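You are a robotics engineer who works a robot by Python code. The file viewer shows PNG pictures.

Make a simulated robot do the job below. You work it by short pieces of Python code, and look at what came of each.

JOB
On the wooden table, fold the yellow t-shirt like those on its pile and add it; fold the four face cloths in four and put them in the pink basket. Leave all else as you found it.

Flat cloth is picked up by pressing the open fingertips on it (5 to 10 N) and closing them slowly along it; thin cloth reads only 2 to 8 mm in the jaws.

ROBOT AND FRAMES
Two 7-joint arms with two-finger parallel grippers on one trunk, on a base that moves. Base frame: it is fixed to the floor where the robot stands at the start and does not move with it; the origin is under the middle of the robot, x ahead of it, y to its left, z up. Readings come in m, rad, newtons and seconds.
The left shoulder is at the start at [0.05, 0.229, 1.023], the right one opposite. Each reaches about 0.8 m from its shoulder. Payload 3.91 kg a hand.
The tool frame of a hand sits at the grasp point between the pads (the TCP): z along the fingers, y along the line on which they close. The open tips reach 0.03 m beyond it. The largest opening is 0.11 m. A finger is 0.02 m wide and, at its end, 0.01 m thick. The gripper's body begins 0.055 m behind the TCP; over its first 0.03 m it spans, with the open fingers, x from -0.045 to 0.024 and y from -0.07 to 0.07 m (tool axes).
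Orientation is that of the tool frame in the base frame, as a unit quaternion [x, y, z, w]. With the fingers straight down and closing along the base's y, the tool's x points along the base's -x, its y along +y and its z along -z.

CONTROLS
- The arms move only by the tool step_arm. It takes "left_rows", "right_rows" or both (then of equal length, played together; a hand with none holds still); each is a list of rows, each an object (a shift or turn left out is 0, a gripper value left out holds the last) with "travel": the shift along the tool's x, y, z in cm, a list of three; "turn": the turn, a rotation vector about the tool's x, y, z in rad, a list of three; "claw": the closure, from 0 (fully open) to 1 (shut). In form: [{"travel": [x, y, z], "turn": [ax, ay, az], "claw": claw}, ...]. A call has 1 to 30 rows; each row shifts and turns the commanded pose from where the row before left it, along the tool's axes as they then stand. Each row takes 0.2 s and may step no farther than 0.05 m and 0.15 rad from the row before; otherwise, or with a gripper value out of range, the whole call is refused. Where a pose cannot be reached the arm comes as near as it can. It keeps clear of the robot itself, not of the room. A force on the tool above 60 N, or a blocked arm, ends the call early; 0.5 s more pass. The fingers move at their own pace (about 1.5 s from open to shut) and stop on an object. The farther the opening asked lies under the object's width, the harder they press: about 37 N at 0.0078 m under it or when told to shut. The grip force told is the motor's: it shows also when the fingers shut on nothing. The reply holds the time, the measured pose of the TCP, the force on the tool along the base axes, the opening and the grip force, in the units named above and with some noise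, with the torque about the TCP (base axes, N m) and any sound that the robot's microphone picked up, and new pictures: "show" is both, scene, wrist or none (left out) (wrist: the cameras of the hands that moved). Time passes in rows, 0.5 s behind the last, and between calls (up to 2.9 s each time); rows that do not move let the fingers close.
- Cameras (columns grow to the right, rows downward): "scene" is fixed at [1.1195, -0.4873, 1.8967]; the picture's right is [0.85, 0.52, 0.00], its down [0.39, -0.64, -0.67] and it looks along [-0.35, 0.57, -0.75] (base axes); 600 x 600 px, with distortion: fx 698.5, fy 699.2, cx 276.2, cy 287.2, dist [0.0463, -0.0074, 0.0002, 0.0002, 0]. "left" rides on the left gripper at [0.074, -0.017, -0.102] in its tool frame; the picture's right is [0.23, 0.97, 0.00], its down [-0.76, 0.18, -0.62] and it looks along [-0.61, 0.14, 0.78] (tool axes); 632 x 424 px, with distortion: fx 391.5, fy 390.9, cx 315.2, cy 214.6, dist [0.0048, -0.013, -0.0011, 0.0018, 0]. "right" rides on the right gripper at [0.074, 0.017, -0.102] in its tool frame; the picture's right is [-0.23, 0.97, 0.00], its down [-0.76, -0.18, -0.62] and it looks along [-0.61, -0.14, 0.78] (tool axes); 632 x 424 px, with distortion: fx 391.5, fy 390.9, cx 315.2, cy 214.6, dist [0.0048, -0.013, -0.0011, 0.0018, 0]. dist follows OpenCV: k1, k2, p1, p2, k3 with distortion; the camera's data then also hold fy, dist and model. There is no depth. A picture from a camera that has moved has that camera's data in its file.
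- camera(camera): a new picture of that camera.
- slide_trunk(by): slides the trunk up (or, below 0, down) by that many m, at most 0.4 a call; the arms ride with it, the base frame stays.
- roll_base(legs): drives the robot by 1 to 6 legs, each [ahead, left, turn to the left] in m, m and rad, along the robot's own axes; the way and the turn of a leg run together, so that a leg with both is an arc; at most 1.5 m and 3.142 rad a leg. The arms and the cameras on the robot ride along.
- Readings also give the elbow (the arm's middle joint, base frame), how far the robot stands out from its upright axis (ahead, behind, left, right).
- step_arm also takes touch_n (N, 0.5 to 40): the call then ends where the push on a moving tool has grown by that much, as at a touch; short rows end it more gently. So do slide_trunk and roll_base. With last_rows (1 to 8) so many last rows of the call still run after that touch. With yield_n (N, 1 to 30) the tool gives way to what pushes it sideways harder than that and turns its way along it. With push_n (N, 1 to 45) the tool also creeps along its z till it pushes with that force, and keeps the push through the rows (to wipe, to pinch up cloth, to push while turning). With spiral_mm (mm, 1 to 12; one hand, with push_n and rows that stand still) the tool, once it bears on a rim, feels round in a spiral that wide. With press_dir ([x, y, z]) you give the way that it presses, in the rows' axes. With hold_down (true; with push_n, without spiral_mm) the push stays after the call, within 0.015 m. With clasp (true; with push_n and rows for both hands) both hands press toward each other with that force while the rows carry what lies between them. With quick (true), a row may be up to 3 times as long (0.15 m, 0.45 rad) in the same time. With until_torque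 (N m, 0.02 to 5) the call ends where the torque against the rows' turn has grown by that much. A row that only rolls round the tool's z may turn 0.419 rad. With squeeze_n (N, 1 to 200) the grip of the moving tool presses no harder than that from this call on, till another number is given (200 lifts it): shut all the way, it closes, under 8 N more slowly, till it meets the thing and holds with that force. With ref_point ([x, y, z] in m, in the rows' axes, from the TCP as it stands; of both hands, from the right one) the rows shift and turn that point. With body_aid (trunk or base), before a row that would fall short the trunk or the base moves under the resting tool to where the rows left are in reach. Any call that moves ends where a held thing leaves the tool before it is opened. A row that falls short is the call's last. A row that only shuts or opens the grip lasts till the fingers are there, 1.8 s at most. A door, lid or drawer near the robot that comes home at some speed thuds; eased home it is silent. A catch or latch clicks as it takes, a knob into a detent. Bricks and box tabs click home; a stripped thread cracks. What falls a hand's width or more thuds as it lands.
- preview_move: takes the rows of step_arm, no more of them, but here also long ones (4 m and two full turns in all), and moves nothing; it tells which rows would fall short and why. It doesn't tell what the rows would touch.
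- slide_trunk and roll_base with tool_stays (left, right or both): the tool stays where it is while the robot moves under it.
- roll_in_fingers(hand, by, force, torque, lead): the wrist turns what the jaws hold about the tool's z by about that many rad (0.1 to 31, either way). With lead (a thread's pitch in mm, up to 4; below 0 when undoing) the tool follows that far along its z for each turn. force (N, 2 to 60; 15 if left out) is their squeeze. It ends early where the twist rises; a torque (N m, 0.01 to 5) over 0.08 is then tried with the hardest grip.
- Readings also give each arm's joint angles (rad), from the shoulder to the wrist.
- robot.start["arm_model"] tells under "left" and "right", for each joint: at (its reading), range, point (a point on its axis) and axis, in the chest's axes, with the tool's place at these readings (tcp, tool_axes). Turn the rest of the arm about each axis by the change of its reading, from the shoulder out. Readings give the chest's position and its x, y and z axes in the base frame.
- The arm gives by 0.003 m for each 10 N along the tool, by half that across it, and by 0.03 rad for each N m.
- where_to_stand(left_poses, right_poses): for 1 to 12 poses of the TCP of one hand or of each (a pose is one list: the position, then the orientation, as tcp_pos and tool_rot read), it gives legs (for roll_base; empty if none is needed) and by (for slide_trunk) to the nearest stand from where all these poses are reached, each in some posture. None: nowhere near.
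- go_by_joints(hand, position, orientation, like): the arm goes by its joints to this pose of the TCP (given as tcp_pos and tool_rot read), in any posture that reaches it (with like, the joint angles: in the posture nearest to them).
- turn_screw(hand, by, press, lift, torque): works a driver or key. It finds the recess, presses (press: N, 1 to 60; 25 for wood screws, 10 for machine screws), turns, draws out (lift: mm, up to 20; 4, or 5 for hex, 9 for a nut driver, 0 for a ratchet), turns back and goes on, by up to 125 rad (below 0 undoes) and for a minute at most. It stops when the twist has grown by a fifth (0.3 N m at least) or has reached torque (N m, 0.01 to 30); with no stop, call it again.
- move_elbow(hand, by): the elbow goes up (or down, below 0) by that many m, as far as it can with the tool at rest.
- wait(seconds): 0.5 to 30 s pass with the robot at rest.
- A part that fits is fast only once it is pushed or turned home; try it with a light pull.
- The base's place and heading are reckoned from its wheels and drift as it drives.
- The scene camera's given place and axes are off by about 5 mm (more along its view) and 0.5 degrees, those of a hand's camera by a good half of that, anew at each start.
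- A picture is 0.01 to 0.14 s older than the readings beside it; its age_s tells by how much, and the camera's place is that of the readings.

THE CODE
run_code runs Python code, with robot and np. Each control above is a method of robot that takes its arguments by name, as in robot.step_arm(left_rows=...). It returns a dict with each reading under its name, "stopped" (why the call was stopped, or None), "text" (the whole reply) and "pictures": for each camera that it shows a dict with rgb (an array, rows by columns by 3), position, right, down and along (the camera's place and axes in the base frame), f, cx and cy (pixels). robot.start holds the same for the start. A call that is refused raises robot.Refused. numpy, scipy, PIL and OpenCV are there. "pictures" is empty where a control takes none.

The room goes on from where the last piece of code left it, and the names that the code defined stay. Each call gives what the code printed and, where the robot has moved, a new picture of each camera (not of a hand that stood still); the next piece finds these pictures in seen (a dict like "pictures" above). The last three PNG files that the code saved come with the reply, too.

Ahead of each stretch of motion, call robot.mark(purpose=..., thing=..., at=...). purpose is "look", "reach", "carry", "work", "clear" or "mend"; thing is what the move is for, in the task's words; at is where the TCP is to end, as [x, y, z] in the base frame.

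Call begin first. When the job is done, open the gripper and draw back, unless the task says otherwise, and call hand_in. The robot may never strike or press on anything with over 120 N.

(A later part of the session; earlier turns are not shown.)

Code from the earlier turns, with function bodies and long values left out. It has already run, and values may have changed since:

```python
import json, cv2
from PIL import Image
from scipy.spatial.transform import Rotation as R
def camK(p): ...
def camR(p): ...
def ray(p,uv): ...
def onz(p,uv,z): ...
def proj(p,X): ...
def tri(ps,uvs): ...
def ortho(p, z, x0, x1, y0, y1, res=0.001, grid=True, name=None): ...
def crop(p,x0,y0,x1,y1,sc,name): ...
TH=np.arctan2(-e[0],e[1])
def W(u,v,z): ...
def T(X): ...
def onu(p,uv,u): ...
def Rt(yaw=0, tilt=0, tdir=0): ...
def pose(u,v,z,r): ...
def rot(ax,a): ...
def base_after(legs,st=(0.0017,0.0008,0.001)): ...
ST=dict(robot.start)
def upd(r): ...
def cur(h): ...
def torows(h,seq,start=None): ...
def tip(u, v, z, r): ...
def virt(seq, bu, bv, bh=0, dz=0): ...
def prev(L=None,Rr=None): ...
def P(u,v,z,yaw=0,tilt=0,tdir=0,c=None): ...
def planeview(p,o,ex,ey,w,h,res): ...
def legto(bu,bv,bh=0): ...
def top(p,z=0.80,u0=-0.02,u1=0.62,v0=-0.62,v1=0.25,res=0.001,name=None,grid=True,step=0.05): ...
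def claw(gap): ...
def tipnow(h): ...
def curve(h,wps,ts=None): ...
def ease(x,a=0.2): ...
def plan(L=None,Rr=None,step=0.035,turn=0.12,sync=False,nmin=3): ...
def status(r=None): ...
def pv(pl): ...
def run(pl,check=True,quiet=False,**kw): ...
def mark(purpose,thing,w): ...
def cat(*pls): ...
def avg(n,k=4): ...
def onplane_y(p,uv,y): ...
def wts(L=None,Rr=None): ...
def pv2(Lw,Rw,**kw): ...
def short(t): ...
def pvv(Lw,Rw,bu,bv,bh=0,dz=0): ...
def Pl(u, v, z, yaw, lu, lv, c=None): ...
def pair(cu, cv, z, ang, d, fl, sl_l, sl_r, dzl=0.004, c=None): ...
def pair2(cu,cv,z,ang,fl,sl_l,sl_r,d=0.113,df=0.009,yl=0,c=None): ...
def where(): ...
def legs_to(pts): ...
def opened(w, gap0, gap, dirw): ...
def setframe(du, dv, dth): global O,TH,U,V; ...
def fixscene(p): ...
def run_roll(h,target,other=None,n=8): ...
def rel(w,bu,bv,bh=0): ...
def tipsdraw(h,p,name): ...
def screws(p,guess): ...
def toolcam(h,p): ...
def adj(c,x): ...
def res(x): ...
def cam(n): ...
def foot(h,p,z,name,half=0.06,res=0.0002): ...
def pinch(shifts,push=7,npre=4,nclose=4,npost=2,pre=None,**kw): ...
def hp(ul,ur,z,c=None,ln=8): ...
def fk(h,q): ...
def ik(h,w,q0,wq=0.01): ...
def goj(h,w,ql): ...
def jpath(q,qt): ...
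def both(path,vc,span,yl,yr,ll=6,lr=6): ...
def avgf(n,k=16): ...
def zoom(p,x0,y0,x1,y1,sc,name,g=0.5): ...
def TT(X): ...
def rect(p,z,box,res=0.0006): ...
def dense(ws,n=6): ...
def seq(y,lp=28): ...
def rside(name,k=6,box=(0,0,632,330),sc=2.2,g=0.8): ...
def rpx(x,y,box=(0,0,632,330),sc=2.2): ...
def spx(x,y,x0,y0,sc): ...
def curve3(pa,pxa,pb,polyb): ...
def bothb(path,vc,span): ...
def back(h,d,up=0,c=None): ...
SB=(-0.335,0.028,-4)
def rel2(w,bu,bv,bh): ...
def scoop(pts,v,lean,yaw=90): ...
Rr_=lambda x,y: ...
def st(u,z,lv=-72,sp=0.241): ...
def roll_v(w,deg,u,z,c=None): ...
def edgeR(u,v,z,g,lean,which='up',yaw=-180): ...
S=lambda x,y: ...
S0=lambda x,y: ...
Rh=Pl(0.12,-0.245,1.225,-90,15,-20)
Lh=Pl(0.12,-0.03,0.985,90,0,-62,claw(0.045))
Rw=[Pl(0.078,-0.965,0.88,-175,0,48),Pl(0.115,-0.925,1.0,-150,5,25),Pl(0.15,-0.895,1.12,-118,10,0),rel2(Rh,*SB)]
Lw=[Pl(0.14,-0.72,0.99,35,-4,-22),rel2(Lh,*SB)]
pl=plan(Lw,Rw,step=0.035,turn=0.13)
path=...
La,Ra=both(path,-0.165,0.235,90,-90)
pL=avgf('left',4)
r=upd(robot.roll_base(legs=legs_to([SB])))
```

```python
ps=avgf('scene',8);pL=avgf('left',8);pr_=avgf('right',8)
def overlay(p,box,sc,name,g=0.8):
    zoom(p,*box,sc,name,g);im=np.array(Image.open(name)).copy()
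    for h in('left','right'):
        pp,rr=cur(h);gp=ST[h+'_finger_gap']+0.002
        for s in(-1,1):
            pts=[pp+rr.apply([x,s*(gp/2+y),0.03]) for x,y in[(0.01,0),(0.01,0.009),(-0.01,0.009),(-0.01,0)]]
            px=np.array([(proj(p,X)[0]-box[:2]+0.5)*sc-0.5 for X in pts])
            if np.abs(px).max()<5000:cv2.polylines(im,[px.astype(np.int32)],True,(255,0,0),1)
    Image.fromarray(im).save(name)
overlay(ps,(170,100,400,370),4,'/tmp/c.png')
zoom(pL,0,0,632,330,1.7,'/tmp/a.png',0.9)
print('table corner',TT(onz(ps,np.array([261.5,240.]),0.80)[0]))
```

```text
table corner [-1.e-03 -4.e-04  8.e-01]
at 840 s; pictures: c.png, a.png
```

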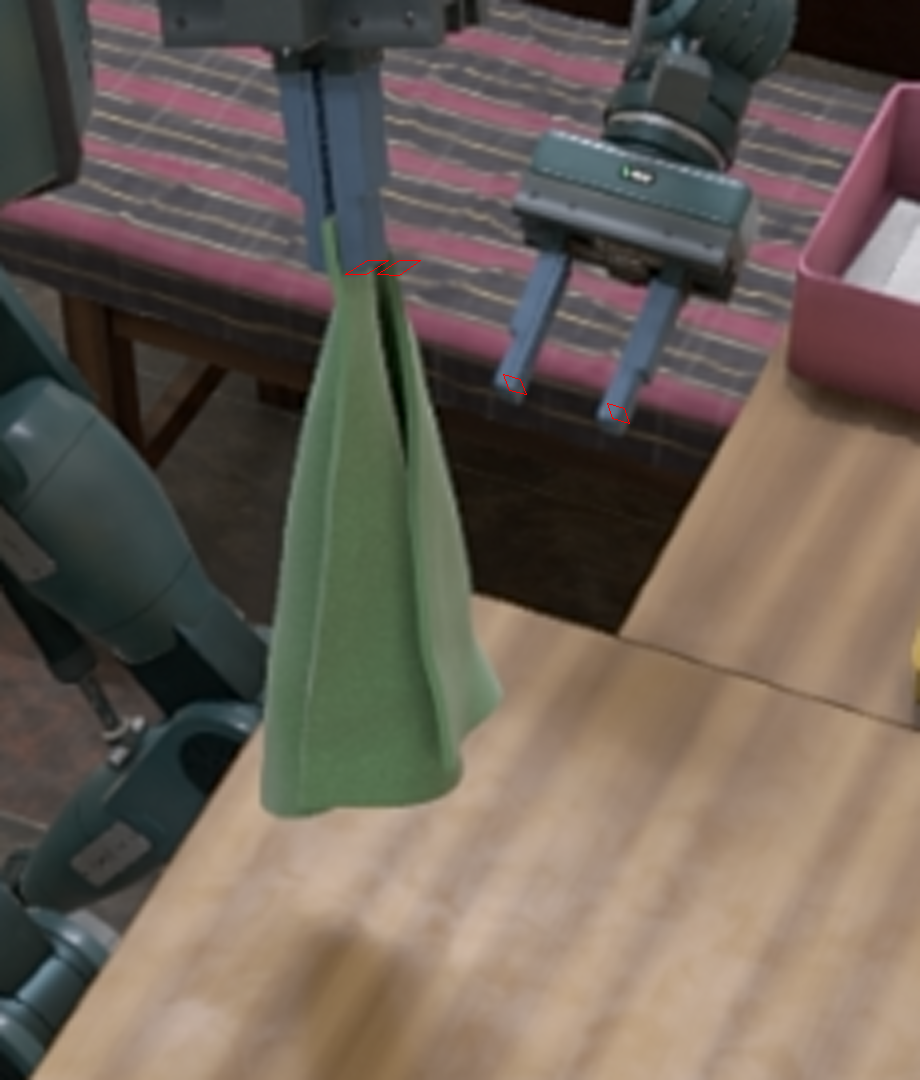

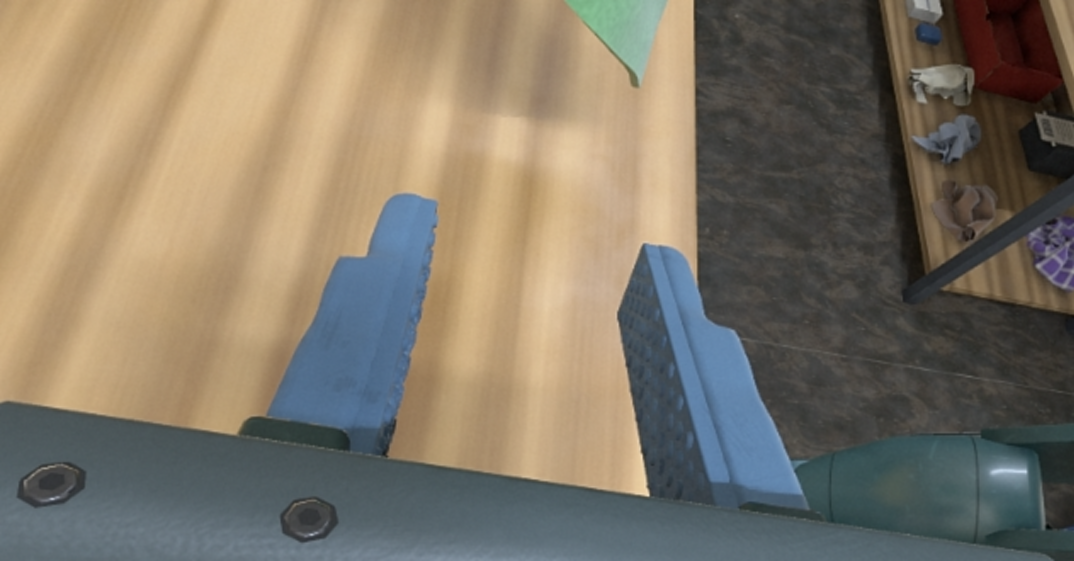

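```python
ps=avgf('scene',24)
f=ps['rgbf'][155:315,225:305].copy();g=f.mean(2);m=(f[...,1]>f[...,0]*1.05)
lo,hi=np.percentile(g[m],1),np.percentile(g[m],99.5)
f2=np.clip((f-lo*0.8)/(hi*1.15-lo*0.8),0,1)*255
Image.fromarray(np.clip(cv2.resize(f2.astype(np.float32),None,fx=7,fy=7,interpolation=cv2.INTER_CUBIC),0,255).astype(np.uint8)).save('/tmp/c.png')
tr=cur('right');C=tr[0]+tr[1].apply([0,0,0.03-0.01])
def onsph(p,px,C,Rad):
    d=ray(p,px)[0];o=np.array(p['position']);b=d@(o-C);c=(o-C)@(o-C)-Rad**2;D=b*b-c
    return [TT(o+d*(-b+s*np.sqrt(max(D,0)))) for s in(-1,1)]
for k,a in {'a':(300,810),'b':(450,765),'c':(503,700)}.items():print(k,onsph(ps,spx(*a,170,100,4),C,0.25))
print('bottom',onsph(pL,np.array([375.,50]),C,0.35))
```

```text
a [array([ 0.1976, -0.4771,  1.1898]), array([ 0.1228, -0.3341,  1.0015])]
b [array([ 0.2444, -0.4602,  1.2161]), array([ 0.167 , -0.2768,  0.9908])]
c [array([ 0.259 , -0.4518,  1.2452]), array([ 0.173 , -0.2315,  0.9899])]
bottom [array([0.1485, 0.0953, 1.1486]), array([ 0.0742, -0.1949,  0.891 ])]
at 840 s; pictures: c.png
```

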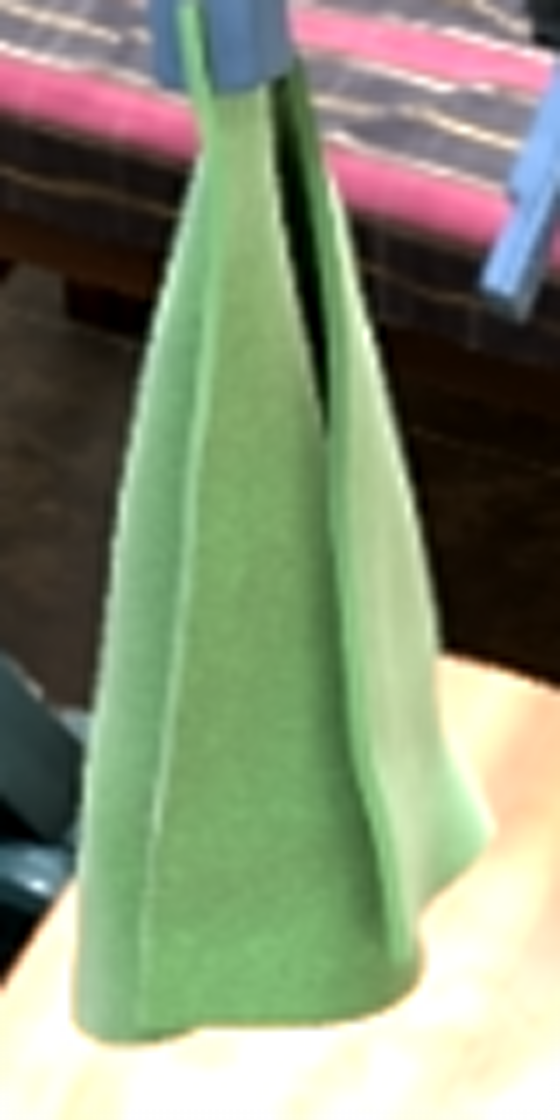

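```python
def ori(f,x):
    f=np.array(f,float);f/=np.linalg.norm(f);x=np.array(x,float);x-=f*(x@f);x/=np.linalg.norm(x)
    return R.from_euler('z',TH)*R.from_matrix(np.array([x,np.cross(f,x),f]).T)
def hang(u,v,z,az,tilt,asym,sgn=1):
    # diagonal leans 'tilt' toward azimuth az; e2 (tool x*sgn) on the left of it
    a=np.radians(az);t=np.radians(tilt);d=np.array([np.sin(t)*np.cos(a),np.sin(t)*np.sin(a),-np.cos(t)]);s=np.array([-np.sin(a),np.cos(a),0])
    b=np.radians(45-asym);f=d*np.cos(b)-s*np.sin(b);e=d*np.sin(b)+s*np.cos(b);r=ori(f,e*sgn);return (tip(u,v,z,r),r,None)
for az,tilt,asym in [(0,55,5),(20,60,5),(40,60,5),(30,70,0)]:
    w=hang(0.14,-0.24,1.225,az,tilt,asym);print(az,tilt,short(pv(plan(None,[w]))))
```

```text
0 55 every row is in reach
20 60 every row is in reach
40 60 every row is in reach
30 70 every row is in reach
at 840 s; pictures: scene
```

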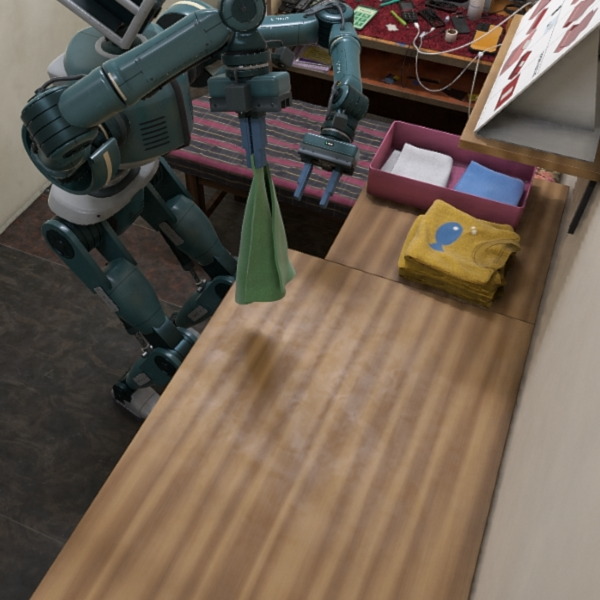

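```python
w=hang(0.14,-0.245,1.225,25,62,3)
mark('work','green face cloth',w)
run(plan(None,[w],turn=0.13))
```

```text
left tip [ 0.1223 -0.0283  0.9851] F [-0.4, 0.2, 0.2] gap 0.0435 grip 0.0 q [1.59, 0.75, -1.58, 1.84, -0.91, 0.62, -0.75] elb [-0.02  0.43  1.09]
right tip [ 0.1395 -0.2445  1.2247] F [0.5, -2.5, 1.0] gap 0.0027 grip 37.1 q [2.58, 0.86, -1.9, 2.14, -2.0, 1.52, -0.44] elb [-0.19 -0.44  1.26]
t 842.2 stopped: None
  > right joints allow a turn about the tool's z of: [3.665, -2.618]
  > stops so far: 1
at 842 s; pictures: scene, right
```

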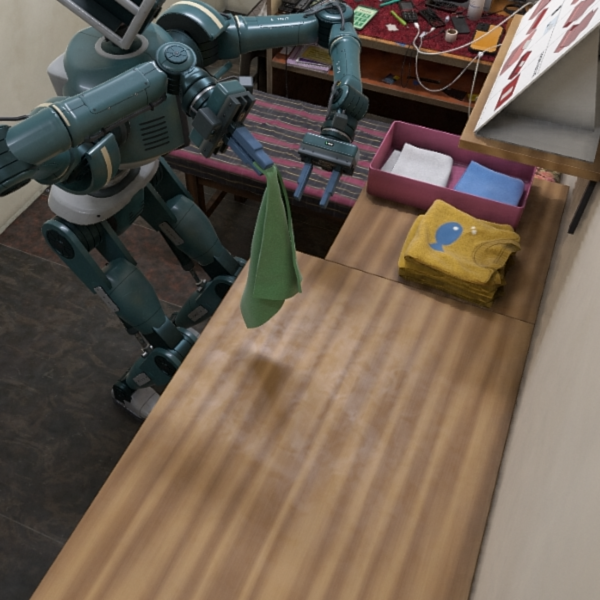

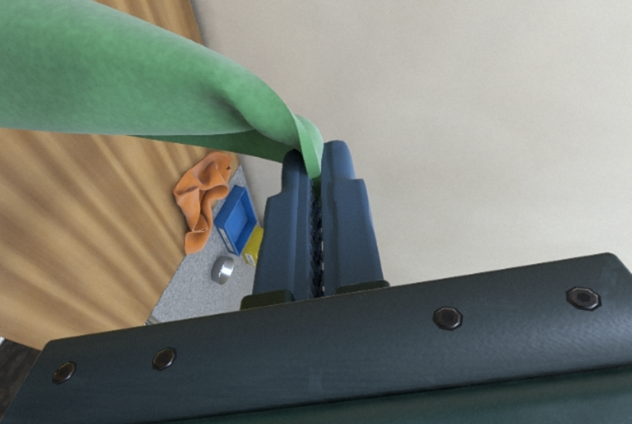

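```python
def enh(p,box,sc,name,ch=1):
    f=p['rgbf'][box[1]:box[3],box[0]:box[2]].copy();g=f.mean(2);m=(f[...,1]>f[...,0]*1.05) if ch==1 else (f[...,0]>f[...,2]*2.2)
    lo,hi=np.percentile(g[m],1),np.percentile(g[m],99.5)
    f2=np.clip((f-lo*0.6)/(hi*1.35-lo*0.6),0,1)*255
    Image.fromarray(np.clip(cv2.resize(f2.astype(np.float32),None,fx=sc,fy=sc,interpolation=cv2.INTER_CUBIC),0,255).astype(np.uint8)).save(name)
ps=avgf('scene',6);ps=avgf('scene',20);pr_=avgf('right',6);pL=avgf('left',6)
enh(ps,(205,140,335,320),5.5,'/tmp/c.png');zoom(pr_,0,0,632,330,1.6,'/tmp/a.png',0.9);zoom(pL,0,0,632,330,1.6,'/tmp/b.png',0.9)
```

```text
at 844 s; pictures: c.png, a.png, b.png
```

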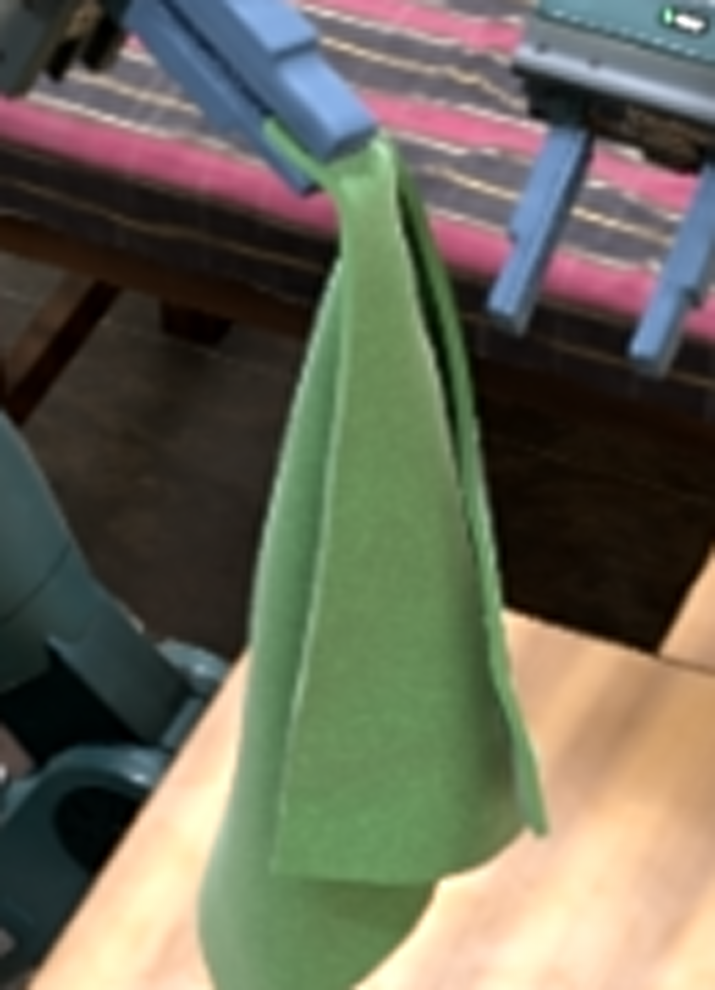

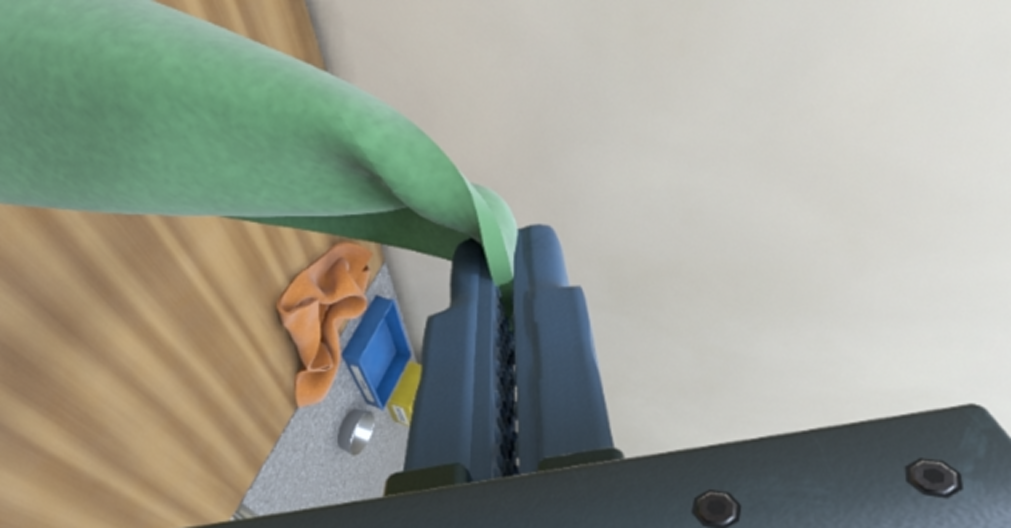

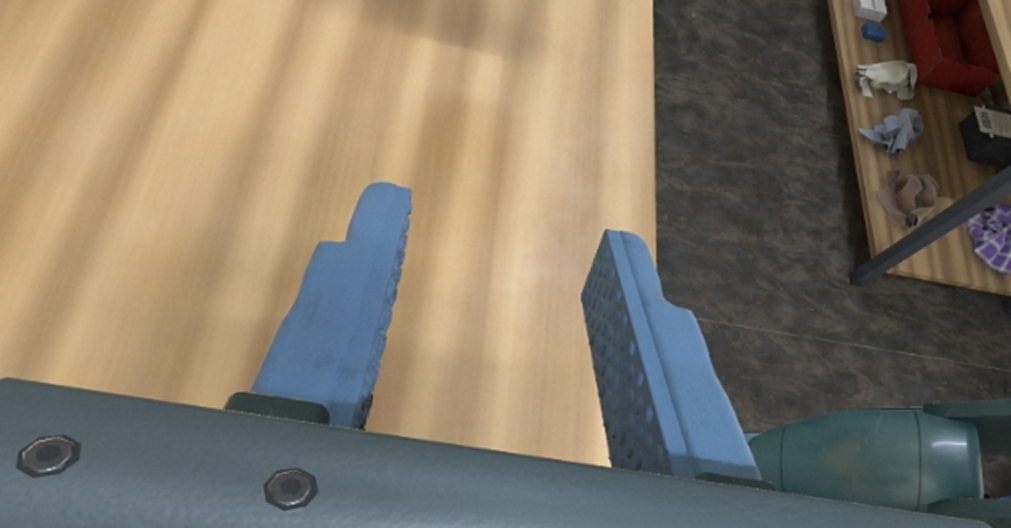

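```python
tr=cur('right');C=tr[0]+tr[1].apply([0,0,0.03-0.012])
for k,a in {'G2':(542,835),'G4':(275,872)}.items():print(k,onsph(ps,spx(*a,205,140,5.5),C,0.25)[1],TT(C))
for az,tilt in [(100,60),(115,58),(130,55),(145,55)]:
    Rw=[hang(0.115,-0.225,1.225,(25+az)/2,61,3),hang(0.09,-0.205,1.225,az,tilt,3)];print(az,tilt,short(pv(plan(None,Rw))))
for a in(40,55,70):
    Lw=[P(0.12+0.07*np.cos(np.radians(a)),-0.15+0.07*np.sin(np.radians(a)),1.02,a,62,a+180),P(0.11,-0.16,0.98,a,62,a+180)]
    print(a,short(prev(Lw,[hang(0.115,-0.225,1.225,70,61,3),hang(0.09,-0.205,1.225,115,58,3)])))
```

```text
G2 [ 0.2007 -0.263   0.9904] [ 0.129  -0.2406  1.2289]
G4 [ 0.1294 -0.3091  0.9885] [ 0.129  -0.2406  1.2289]
100 60 every row is in reach
115 58 every row is in reach
130 55 every row is in reach
145 55 every row is in reach
40 left : row 1, 2 (row 1: the arm is stretched; short by 0.014 m and 0.105 rad; another posture of the arm reaches the last pose; with body_aid the rob
55 every row is in reach
70 every row is in reach
at 844 s; pictures: scene
```

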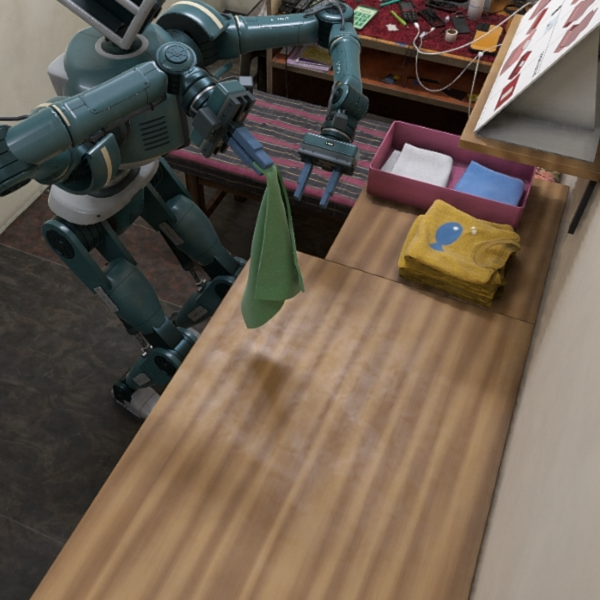

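```python
Rw=[hang(0.125,-0.24,1.225,80,61,3),hang(0.11,-0.23,1.225,135,58,3)]
Lw=[P(0.12,-0.08,1.02,80,62,260,claw(0.045))]
pl=plan(Lw,Rw,turn=0.1);print(len(pl['left']),pv(pl))
mark('work','green face cloth',Lw[-1])
run(pl)
```

```text
24 every row is in reach
left tip [ 0.1196 -0.0797  1.0205] F [-0.3, 0.2, 0.2] gap 0.0435 grip 0.0 q [1.59, 0.54, -1.48, 1.63, -0.8, 0.83, -0.87] elb [0.01 0.38 1.09]
right tip [ 0.1106 -0.2297  1.2247] F [-0.3, -0.8, 0.9] gap 0.0027 grip 36.8 q [2.1, 1.03, -1.62, 1.28, -0.32, 1.54, -3.02] elb [-0.16 -0.47  1.17]
t 849.4 stopped: None
  > left joints allow a turn about the tool's z of: [2.269, -4.887]
  > right joints allow a turn about the tool's z of: [6.283, 0.0]
  > stops so far: 1
at 849 s; pictures: scene, right, left
```

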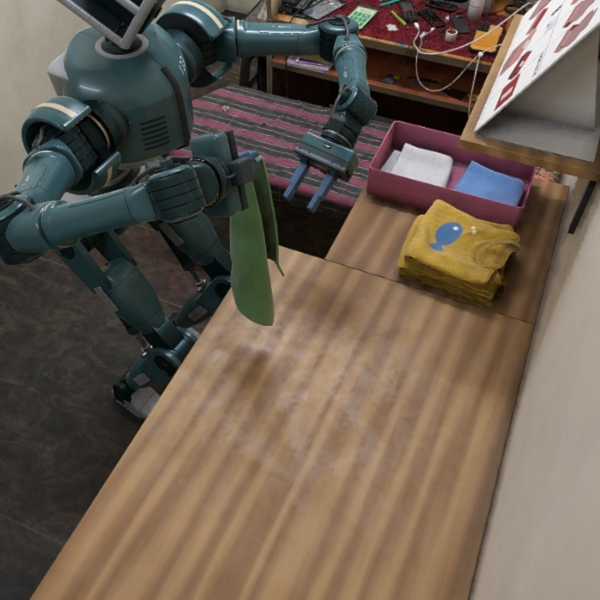

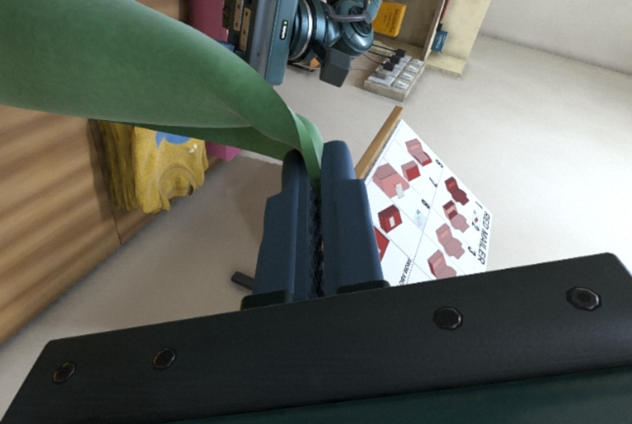

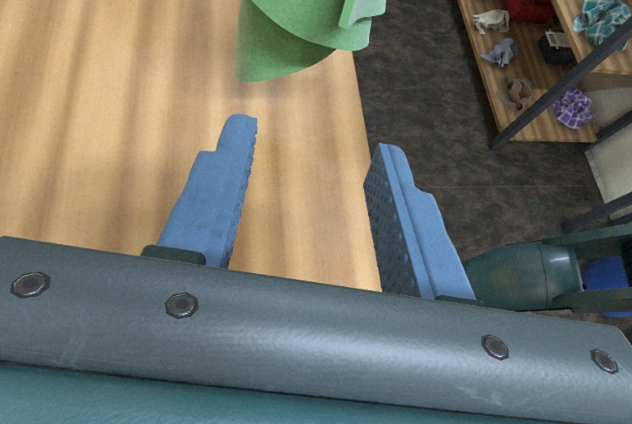

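```python
ps=avgf('scene',6);ps=avgf('scene',20);pr_=avgf('right',6);pL=avgf('left',8)
enh(ps,(190,130,340,330),5,'/tmp/c.png');zoom(pL,100,0,532,280,2.4,'/tmp/b.png',0.9)
```

```text
at 850 s; pictures: c.png, b.png
```

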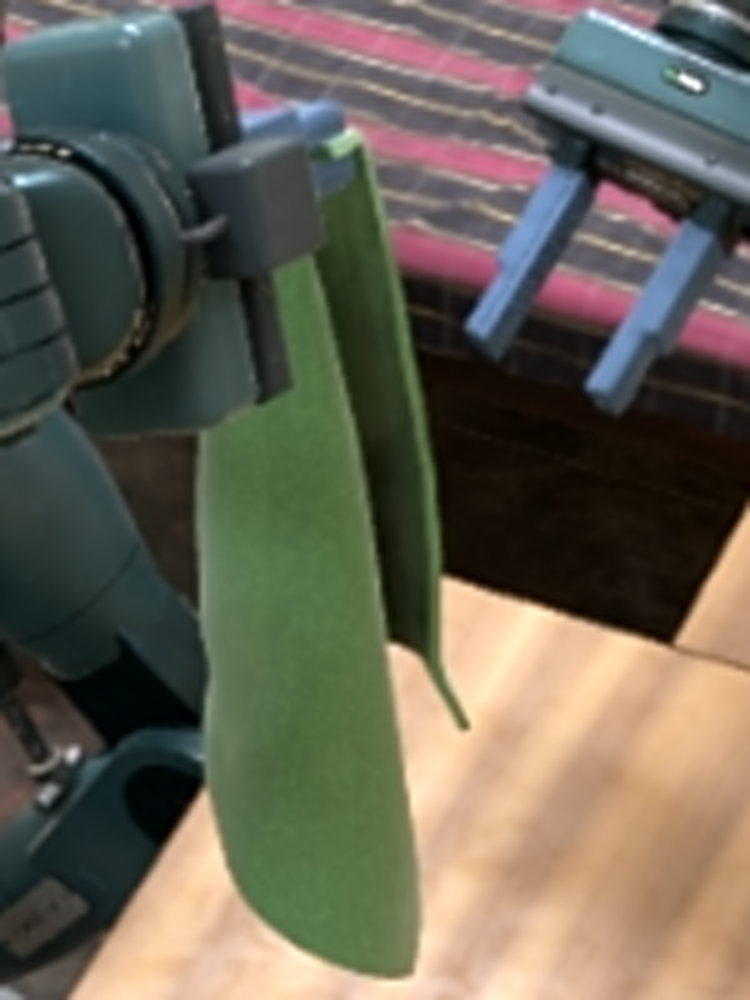

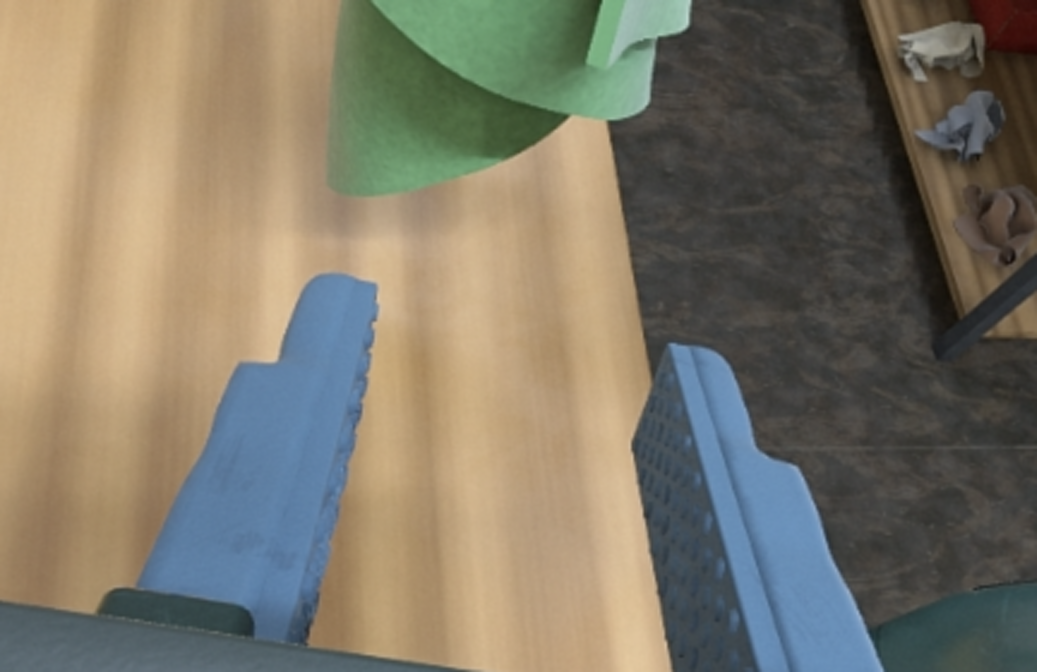

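```python
for k,X in {'G2pred':(0.10,-0.16,0.99),'G4pred':(0.165,-0.21,0.99)}.items():
    print(k,((proj(ps,W(*X))[0]-[190,130])*5).round(),((proj(pL,W(*X))[0]-[100,0])*2.4).round())
X,e=tri([ps,pL],[spx(467,728,190,130,5),spx(598,66,100,0,2.4)]);print(TT(X),e)
tr=cur('right');C=tr[0]+tr[1].apply([0,0,0.03-0.012])
for Rd in(0.24,0.25,0.26):print(Rd,onsph(pL,spx(598,66,100,0,2.4),C,Rd))
zoom(pL,220,0,420,100,5,'/tmp/b.png',1.2)
```

```text
G2pred [420. 536.] [551. 134.]
G4pred [529. 676.] [263. -61.]
[ 0.1089 -0.2055  0.9597] [array([-14.5,  -9.1]), array([-48.6,   7.9])]
0.24 [array([ 0.1416, -0.0264,  1.1261]), array([ 0.0912, -0.1707,  1.0006])]
0.25 [array([ 0.1473, -0.0101,  1.1402]), array([ 0.0855, -0.1869,  0.9865])]
0.26 [array([0.1522, 0.0041, 1.1526]), array([ 0.0806, -0.2012,  0.9741])]
at 850 s; pictures: b.png
```

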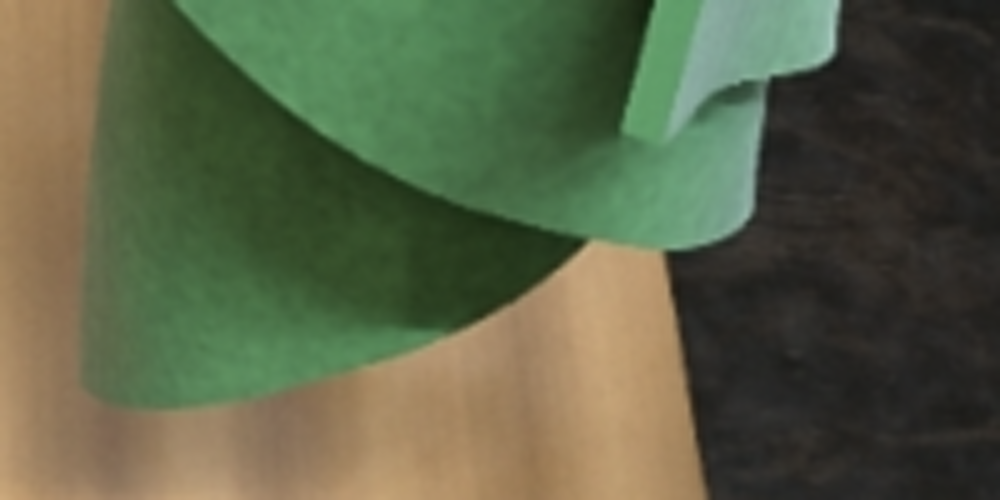

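```python
pA=pL
Lw=[P(0.104,-0.13,1.022,70,62,250,claw(0.04))]
mark('reach','green face cloth',Lw[-1])
run(plan(Lw,None,step=0.02))
pL=avgf('left',4);pL=avgf('left',8);zoom(pL,200,0,440,200,4,'/tmp/b.png',1.0)
```

```text
left tip [ 0.1038 -0.1304  1.0216] F [-0.2, 0.1, 0.1] gap 0.0406 grip 0.0 q [1.56, 0.34, -1.43, 1.44, -0.76, 0.97, -0.99] elb [0.03 0.32 1.09]
right tip [ 0.1107 -0.2297  1.2248] F [-0.3, -1.1, 1.1] gap 0.0027 grip 37.5 q [2.1, 1.03, -1.62, 1.28, -0.32, 1.53, -3.02] elb [-0.16 -0.47  1.17]
t 851.6 stopped: None
  > left joints allow a turn about the tool's z of: [2.269, -4.887]
  > stops so far: 1
at 852 s; pictures: scene, left, b.png
```

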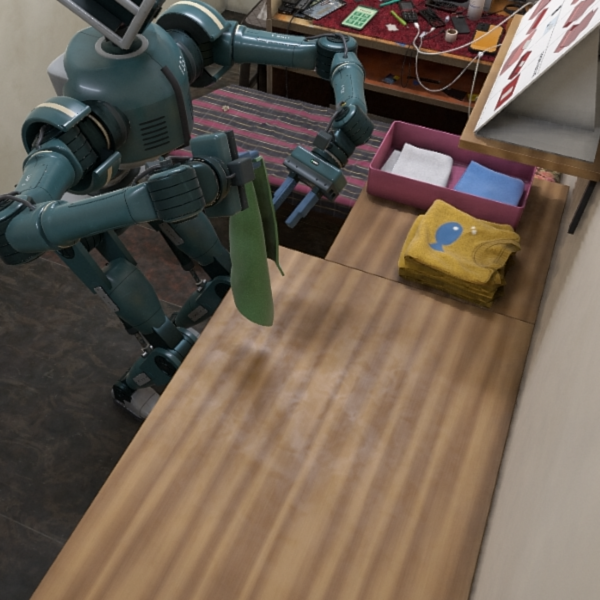

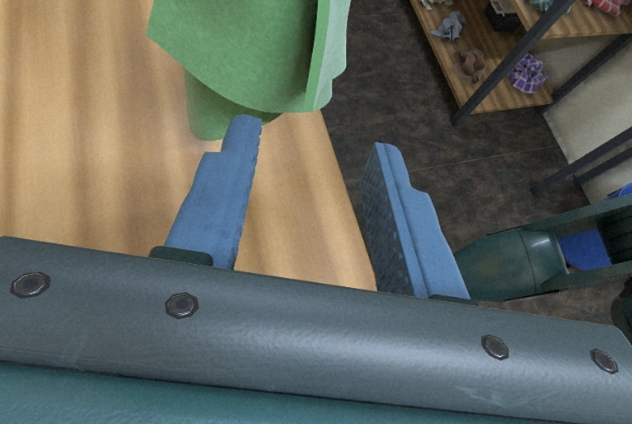

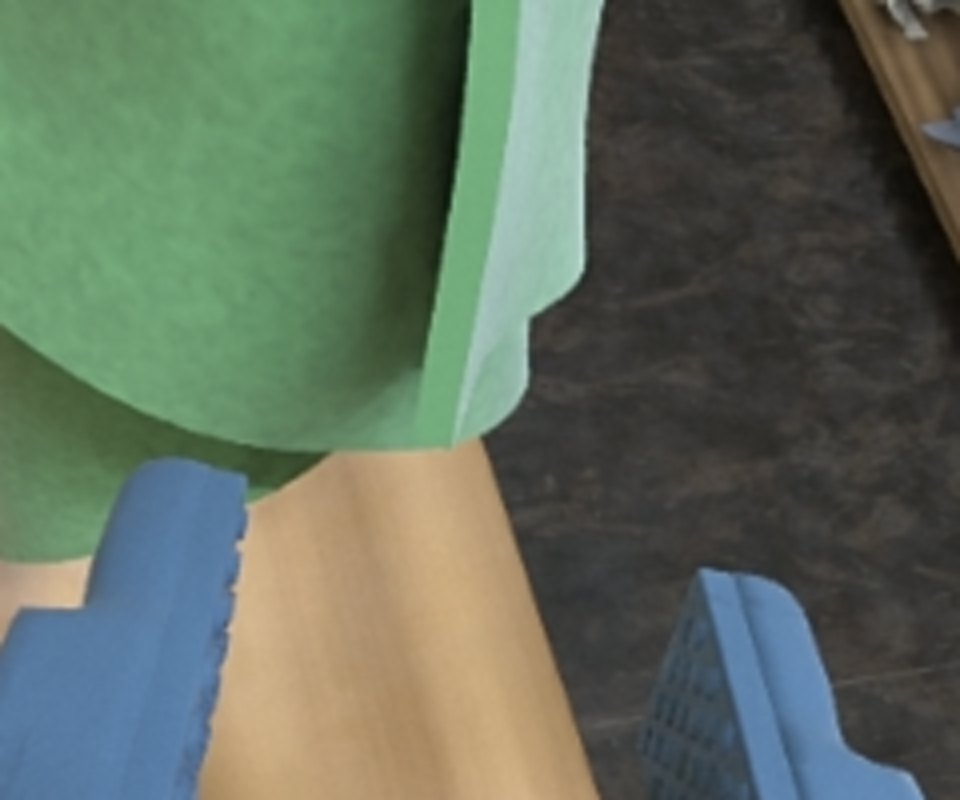

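```python
p,r=cur('left');tp=p+r.apply([0,0,0.03])
for k,(a,b) in {'G2r':((665,143),(452,447)),'G2l':((621,133),(411,444)),'bend':((835,56),(583,272))}.items():
    X,e=tri([pA,pL],[spx(*a,220,0,5),spx(*b,200,0,4)]);print(k,TT(X),r.inv().apply(X-tp).round(4),e,np.linalg.norm(X-C).round(3))
```

```text
G2r [ 0.095  -0.1569  1.012 ] [ 0.0047 -0.0008  0.0291] [array([-2.1,  0.1]), array([ 2.3, -0.4])] 0.233
G2l [ 0.0994 -0.1579  1.0118] [ 0.0041 -0.0052  0.0287] [array([-2.1,  0.1]), array([ 2.4, -0.4])] 0.233
bend [ 0.0631 -0.1979  0.9915] [0.0098 0.0151 0.0823] [array([-0.8,  0.1]), array([ 0.9, -0.2])] 0.246
at 852 s; pictures: none, as the robot has not moved
```

```python
t=T(tp+r.apply([0.0145,0.001,0.051]))
w=P(t[0],t[1],t[2],64,62,244,claw(0.028))
mark('reach','green face cloth',w)
run(plan([w],None,step=0.015),quiet=True)
pL=avgf('left',4);zoom(pL,200,60,440,280,4,'/tmp/a.png',1.0)
p,r=cur('left')
run({'left':[(p,r,claw(0.014)),(p,r,1.0),(p,r,1.0),(p,r,1.0),(p,r,1.0)]},check=False,squeeze_n=30)
pL=avgf('left',4);zoom(pL,200,60,440,280,4,'/tmp/b.png',1.0)
```

```text
left tip [ 0.0856 -0.1789  1.0108] F [-0.4, 0.2, 0.6] gap 0.0029 grip 37.0 q [1.55, 0.17, -1.44, 1.3, -0.74, 1.01, -1.06] elb [0.04 0.26 1.08]
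right tip [ 0.1108 -0.2297  1.2247] F [-0.1, -1.1, 0.9] gap 0.0027 grip 37.0 q [2.1, 1.03, -1.62, 1.29, -0.32, 1.53, -3.02] elb [-0.16 -0.47  1.17]
t 855.4 stopped: None
  > left joints allow a turn about the tool's z of: [2.094, -4.887]
  > stops so far: 1
at 856 s; pictures: scene, left, a.png, b.png
```

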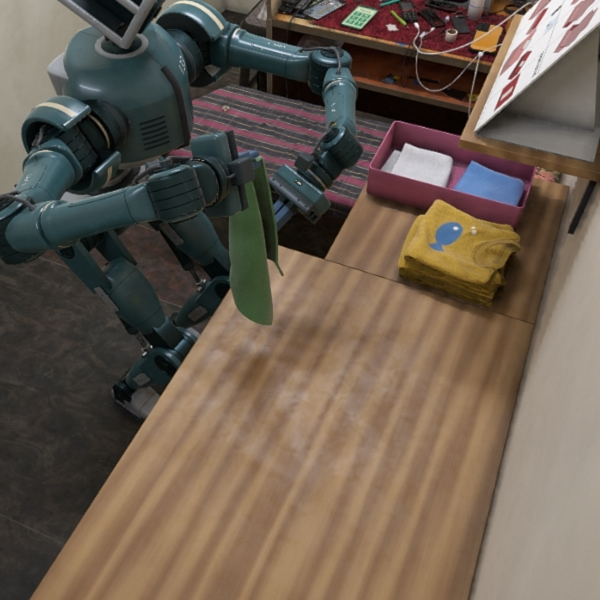

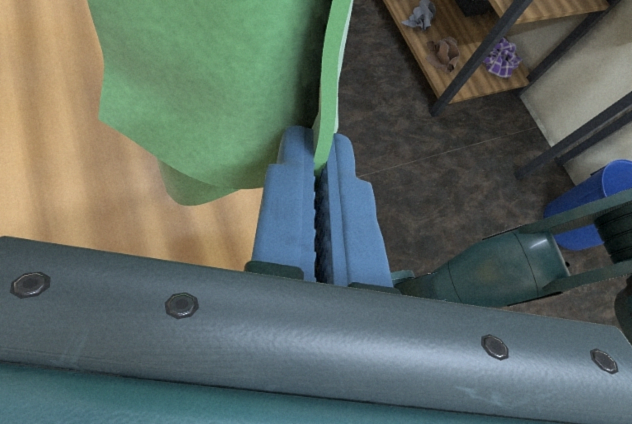

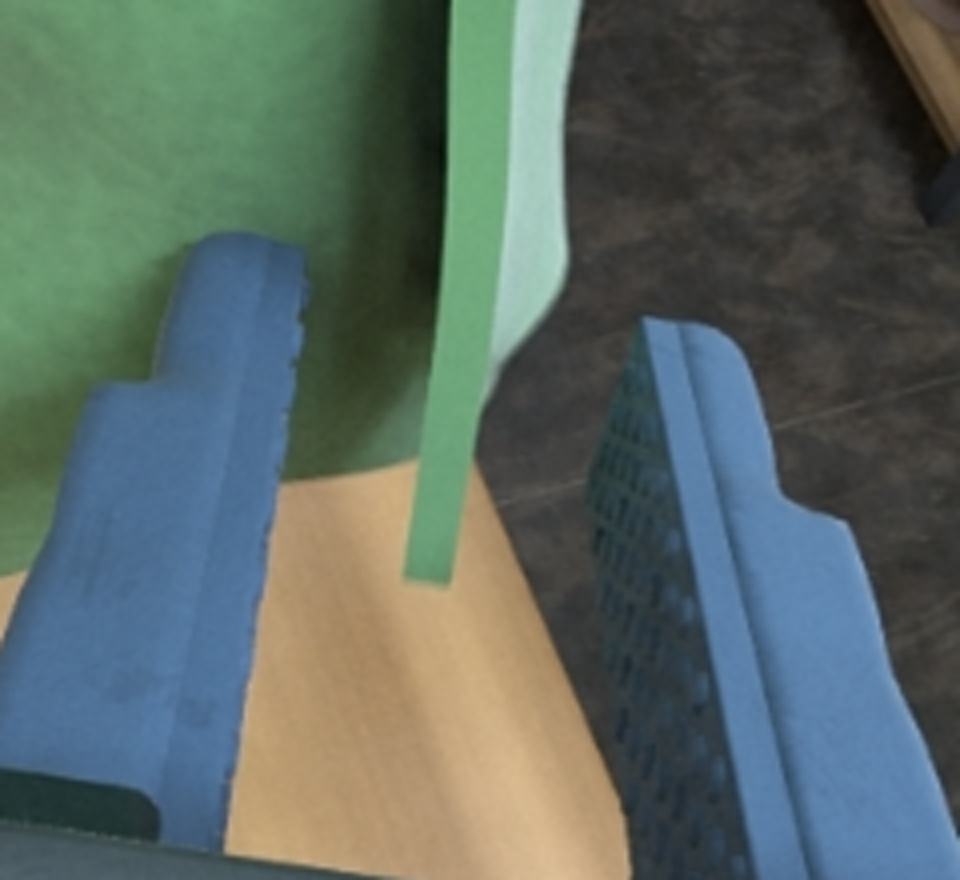

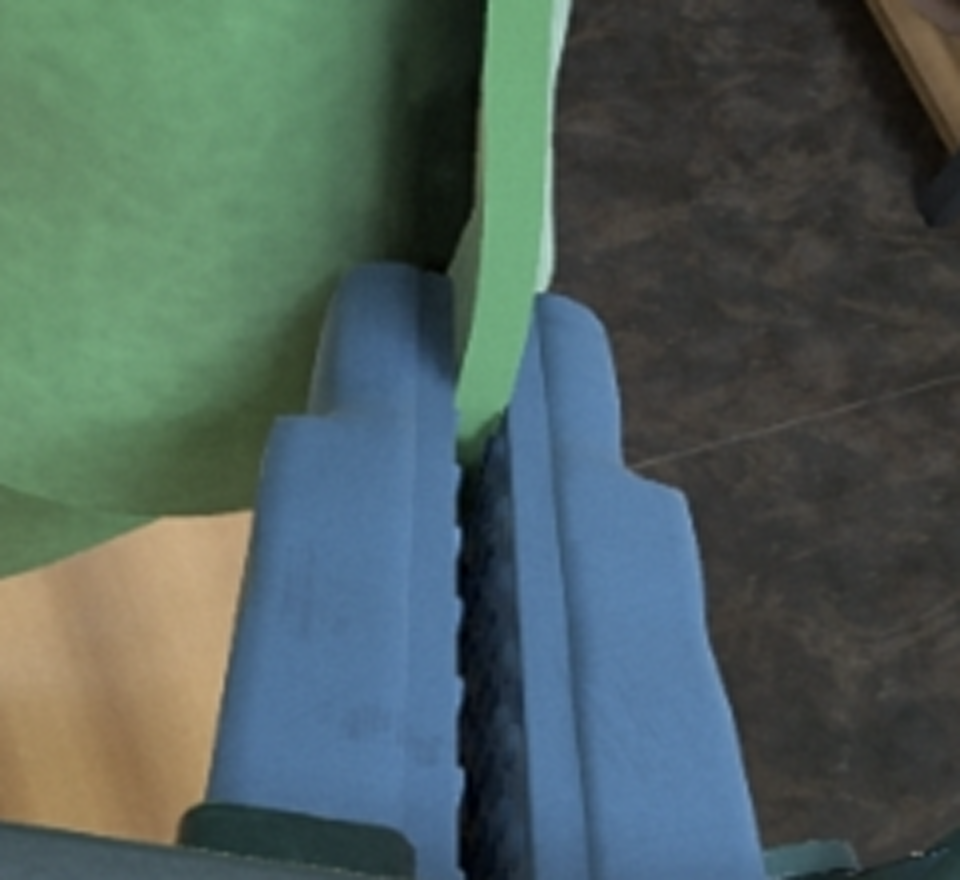

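```python
def tipd(a,b):return round(float(np.linalg.norm((a[0]+a[1].apply([0,0,.03]))-(b[0]+b[1].apply([0,0,.03])))),3)
Lw=[P(0.08,-0.13,1.025,72,50,255),Pl(0.055,-0.078,1.07,84,4,-26),Pl(0.02,-0.05,1.116,90,8,-4)]
Rw=[hang(0.092,-0.245,1.21,85,50,12),hang(0.06,-0.273,1.17,40,28,30),Pl(0.02,-0.28,1.11,-90,8,4)]
pl=plan(Lw,Rw,step=0.025,turn=0.12,sync=True);print(len(pl['left']),pv(pl));print([tipd(a,b) for a,b in zip(pl['left'],pl['right'])])
# camera clearance
print([round(float(np.linalg.norm((a[0]+a[1].apply([0.074,-0.017,-0.102]))-(b[0]+b[1].apply([0.074,0.017,-0.102])))),3) for a,b in zip(pl['left'],pl['right'])])
```

```text
24 every row is in reach
[0.221, 0.222, 0.222, 0.222, 0.222, 0.221, 0.219, 0.218, 0.218, 0.218, 0.217, 0.217, 0.217, 0.218, 0.219, 0.22, 0.221, 0.222, 0.224, 0.226, 0.228, 0.229, 0.23, 0.23]
[0.291, 0.292, 0.292, 0.291, 0.289, 0.286, 0.28, 0.273, 0.265, 0.253, 0.239, 0.224, 0.207, 0.188, 0.167, 0.152, 0.139, 0.127, 0.117, 0.109, 0.104, 0.102, 0.101, 0.101]
at 856 s; pictures: scene
```

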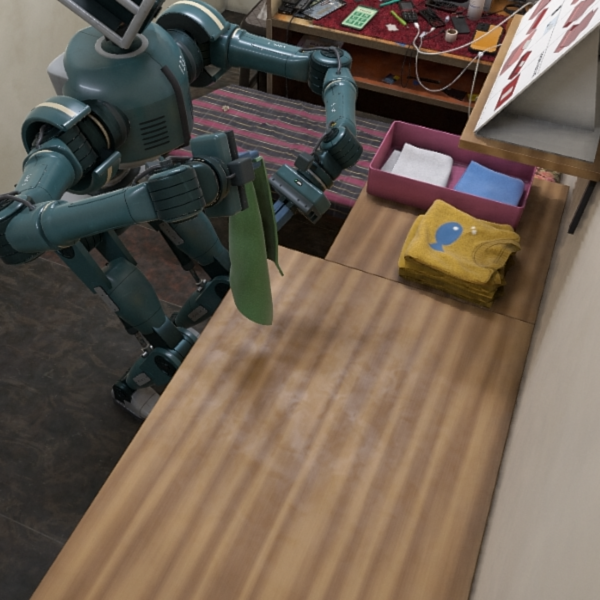

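```python
mark('work','green face cloth',Lw[-1])
run(pl)
```

```text
left tip [ 0.0207 -0.0495  1.1152] F [-0.2, -0.2, -0.1] gap 0.0027 grip 37.0 q [2.42, 0.14, -1.72, 1.58, -0.85, 1.48, -0.14] elb [-0.06  0.26  1.32]
right tip [ 0.0191 -0.2801  1.1112] F [0.2, -0.8, 0.2] gap 0.0027 grip 37.1 q [2.57, 1.09, -1.94, 1.9, -1.02, 1.77, -0.81] elb [-0.22 -0.48  1.22]
t 860.9 stopped: None
  > left joints allow a turn about the tool's z of: [2.967, -3.665]
  > right joints allow a turn about the tool's z of: [3.84, -2.269]
  > stops so far: 1
at 861 s; pictures: scene, right, left
```

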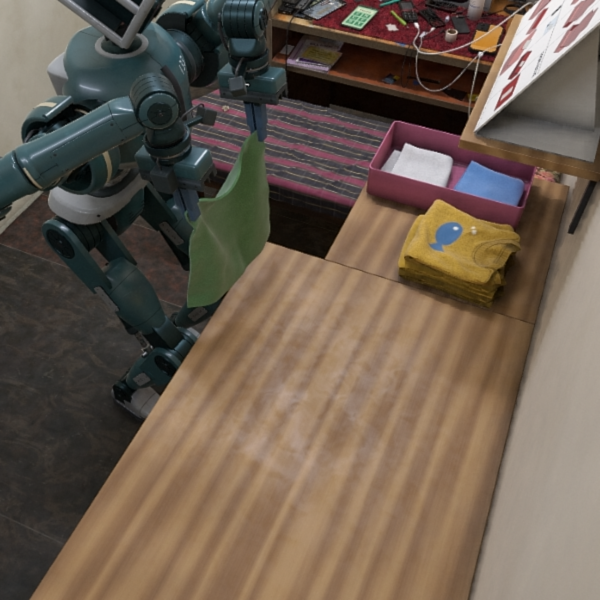

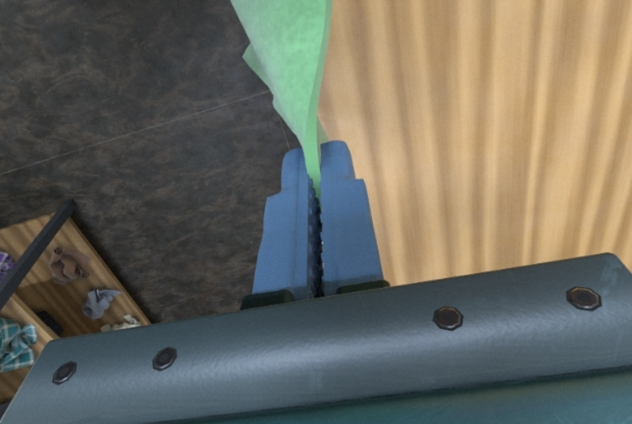

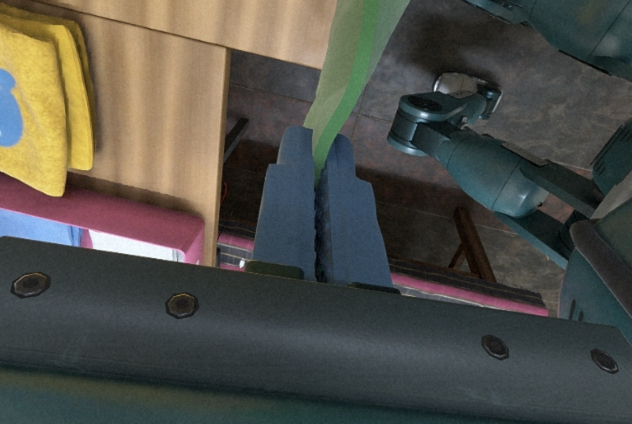

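```python
ps=avgf('scene',6);ps=avgf('scene',12);pr_=avgf('right',6);pL=avgf('left',6)
zoom(ps,150,100,350,340,4,'/tmp/c.png',0.8)
```

```text
at 864 s; pictures: c.png
```

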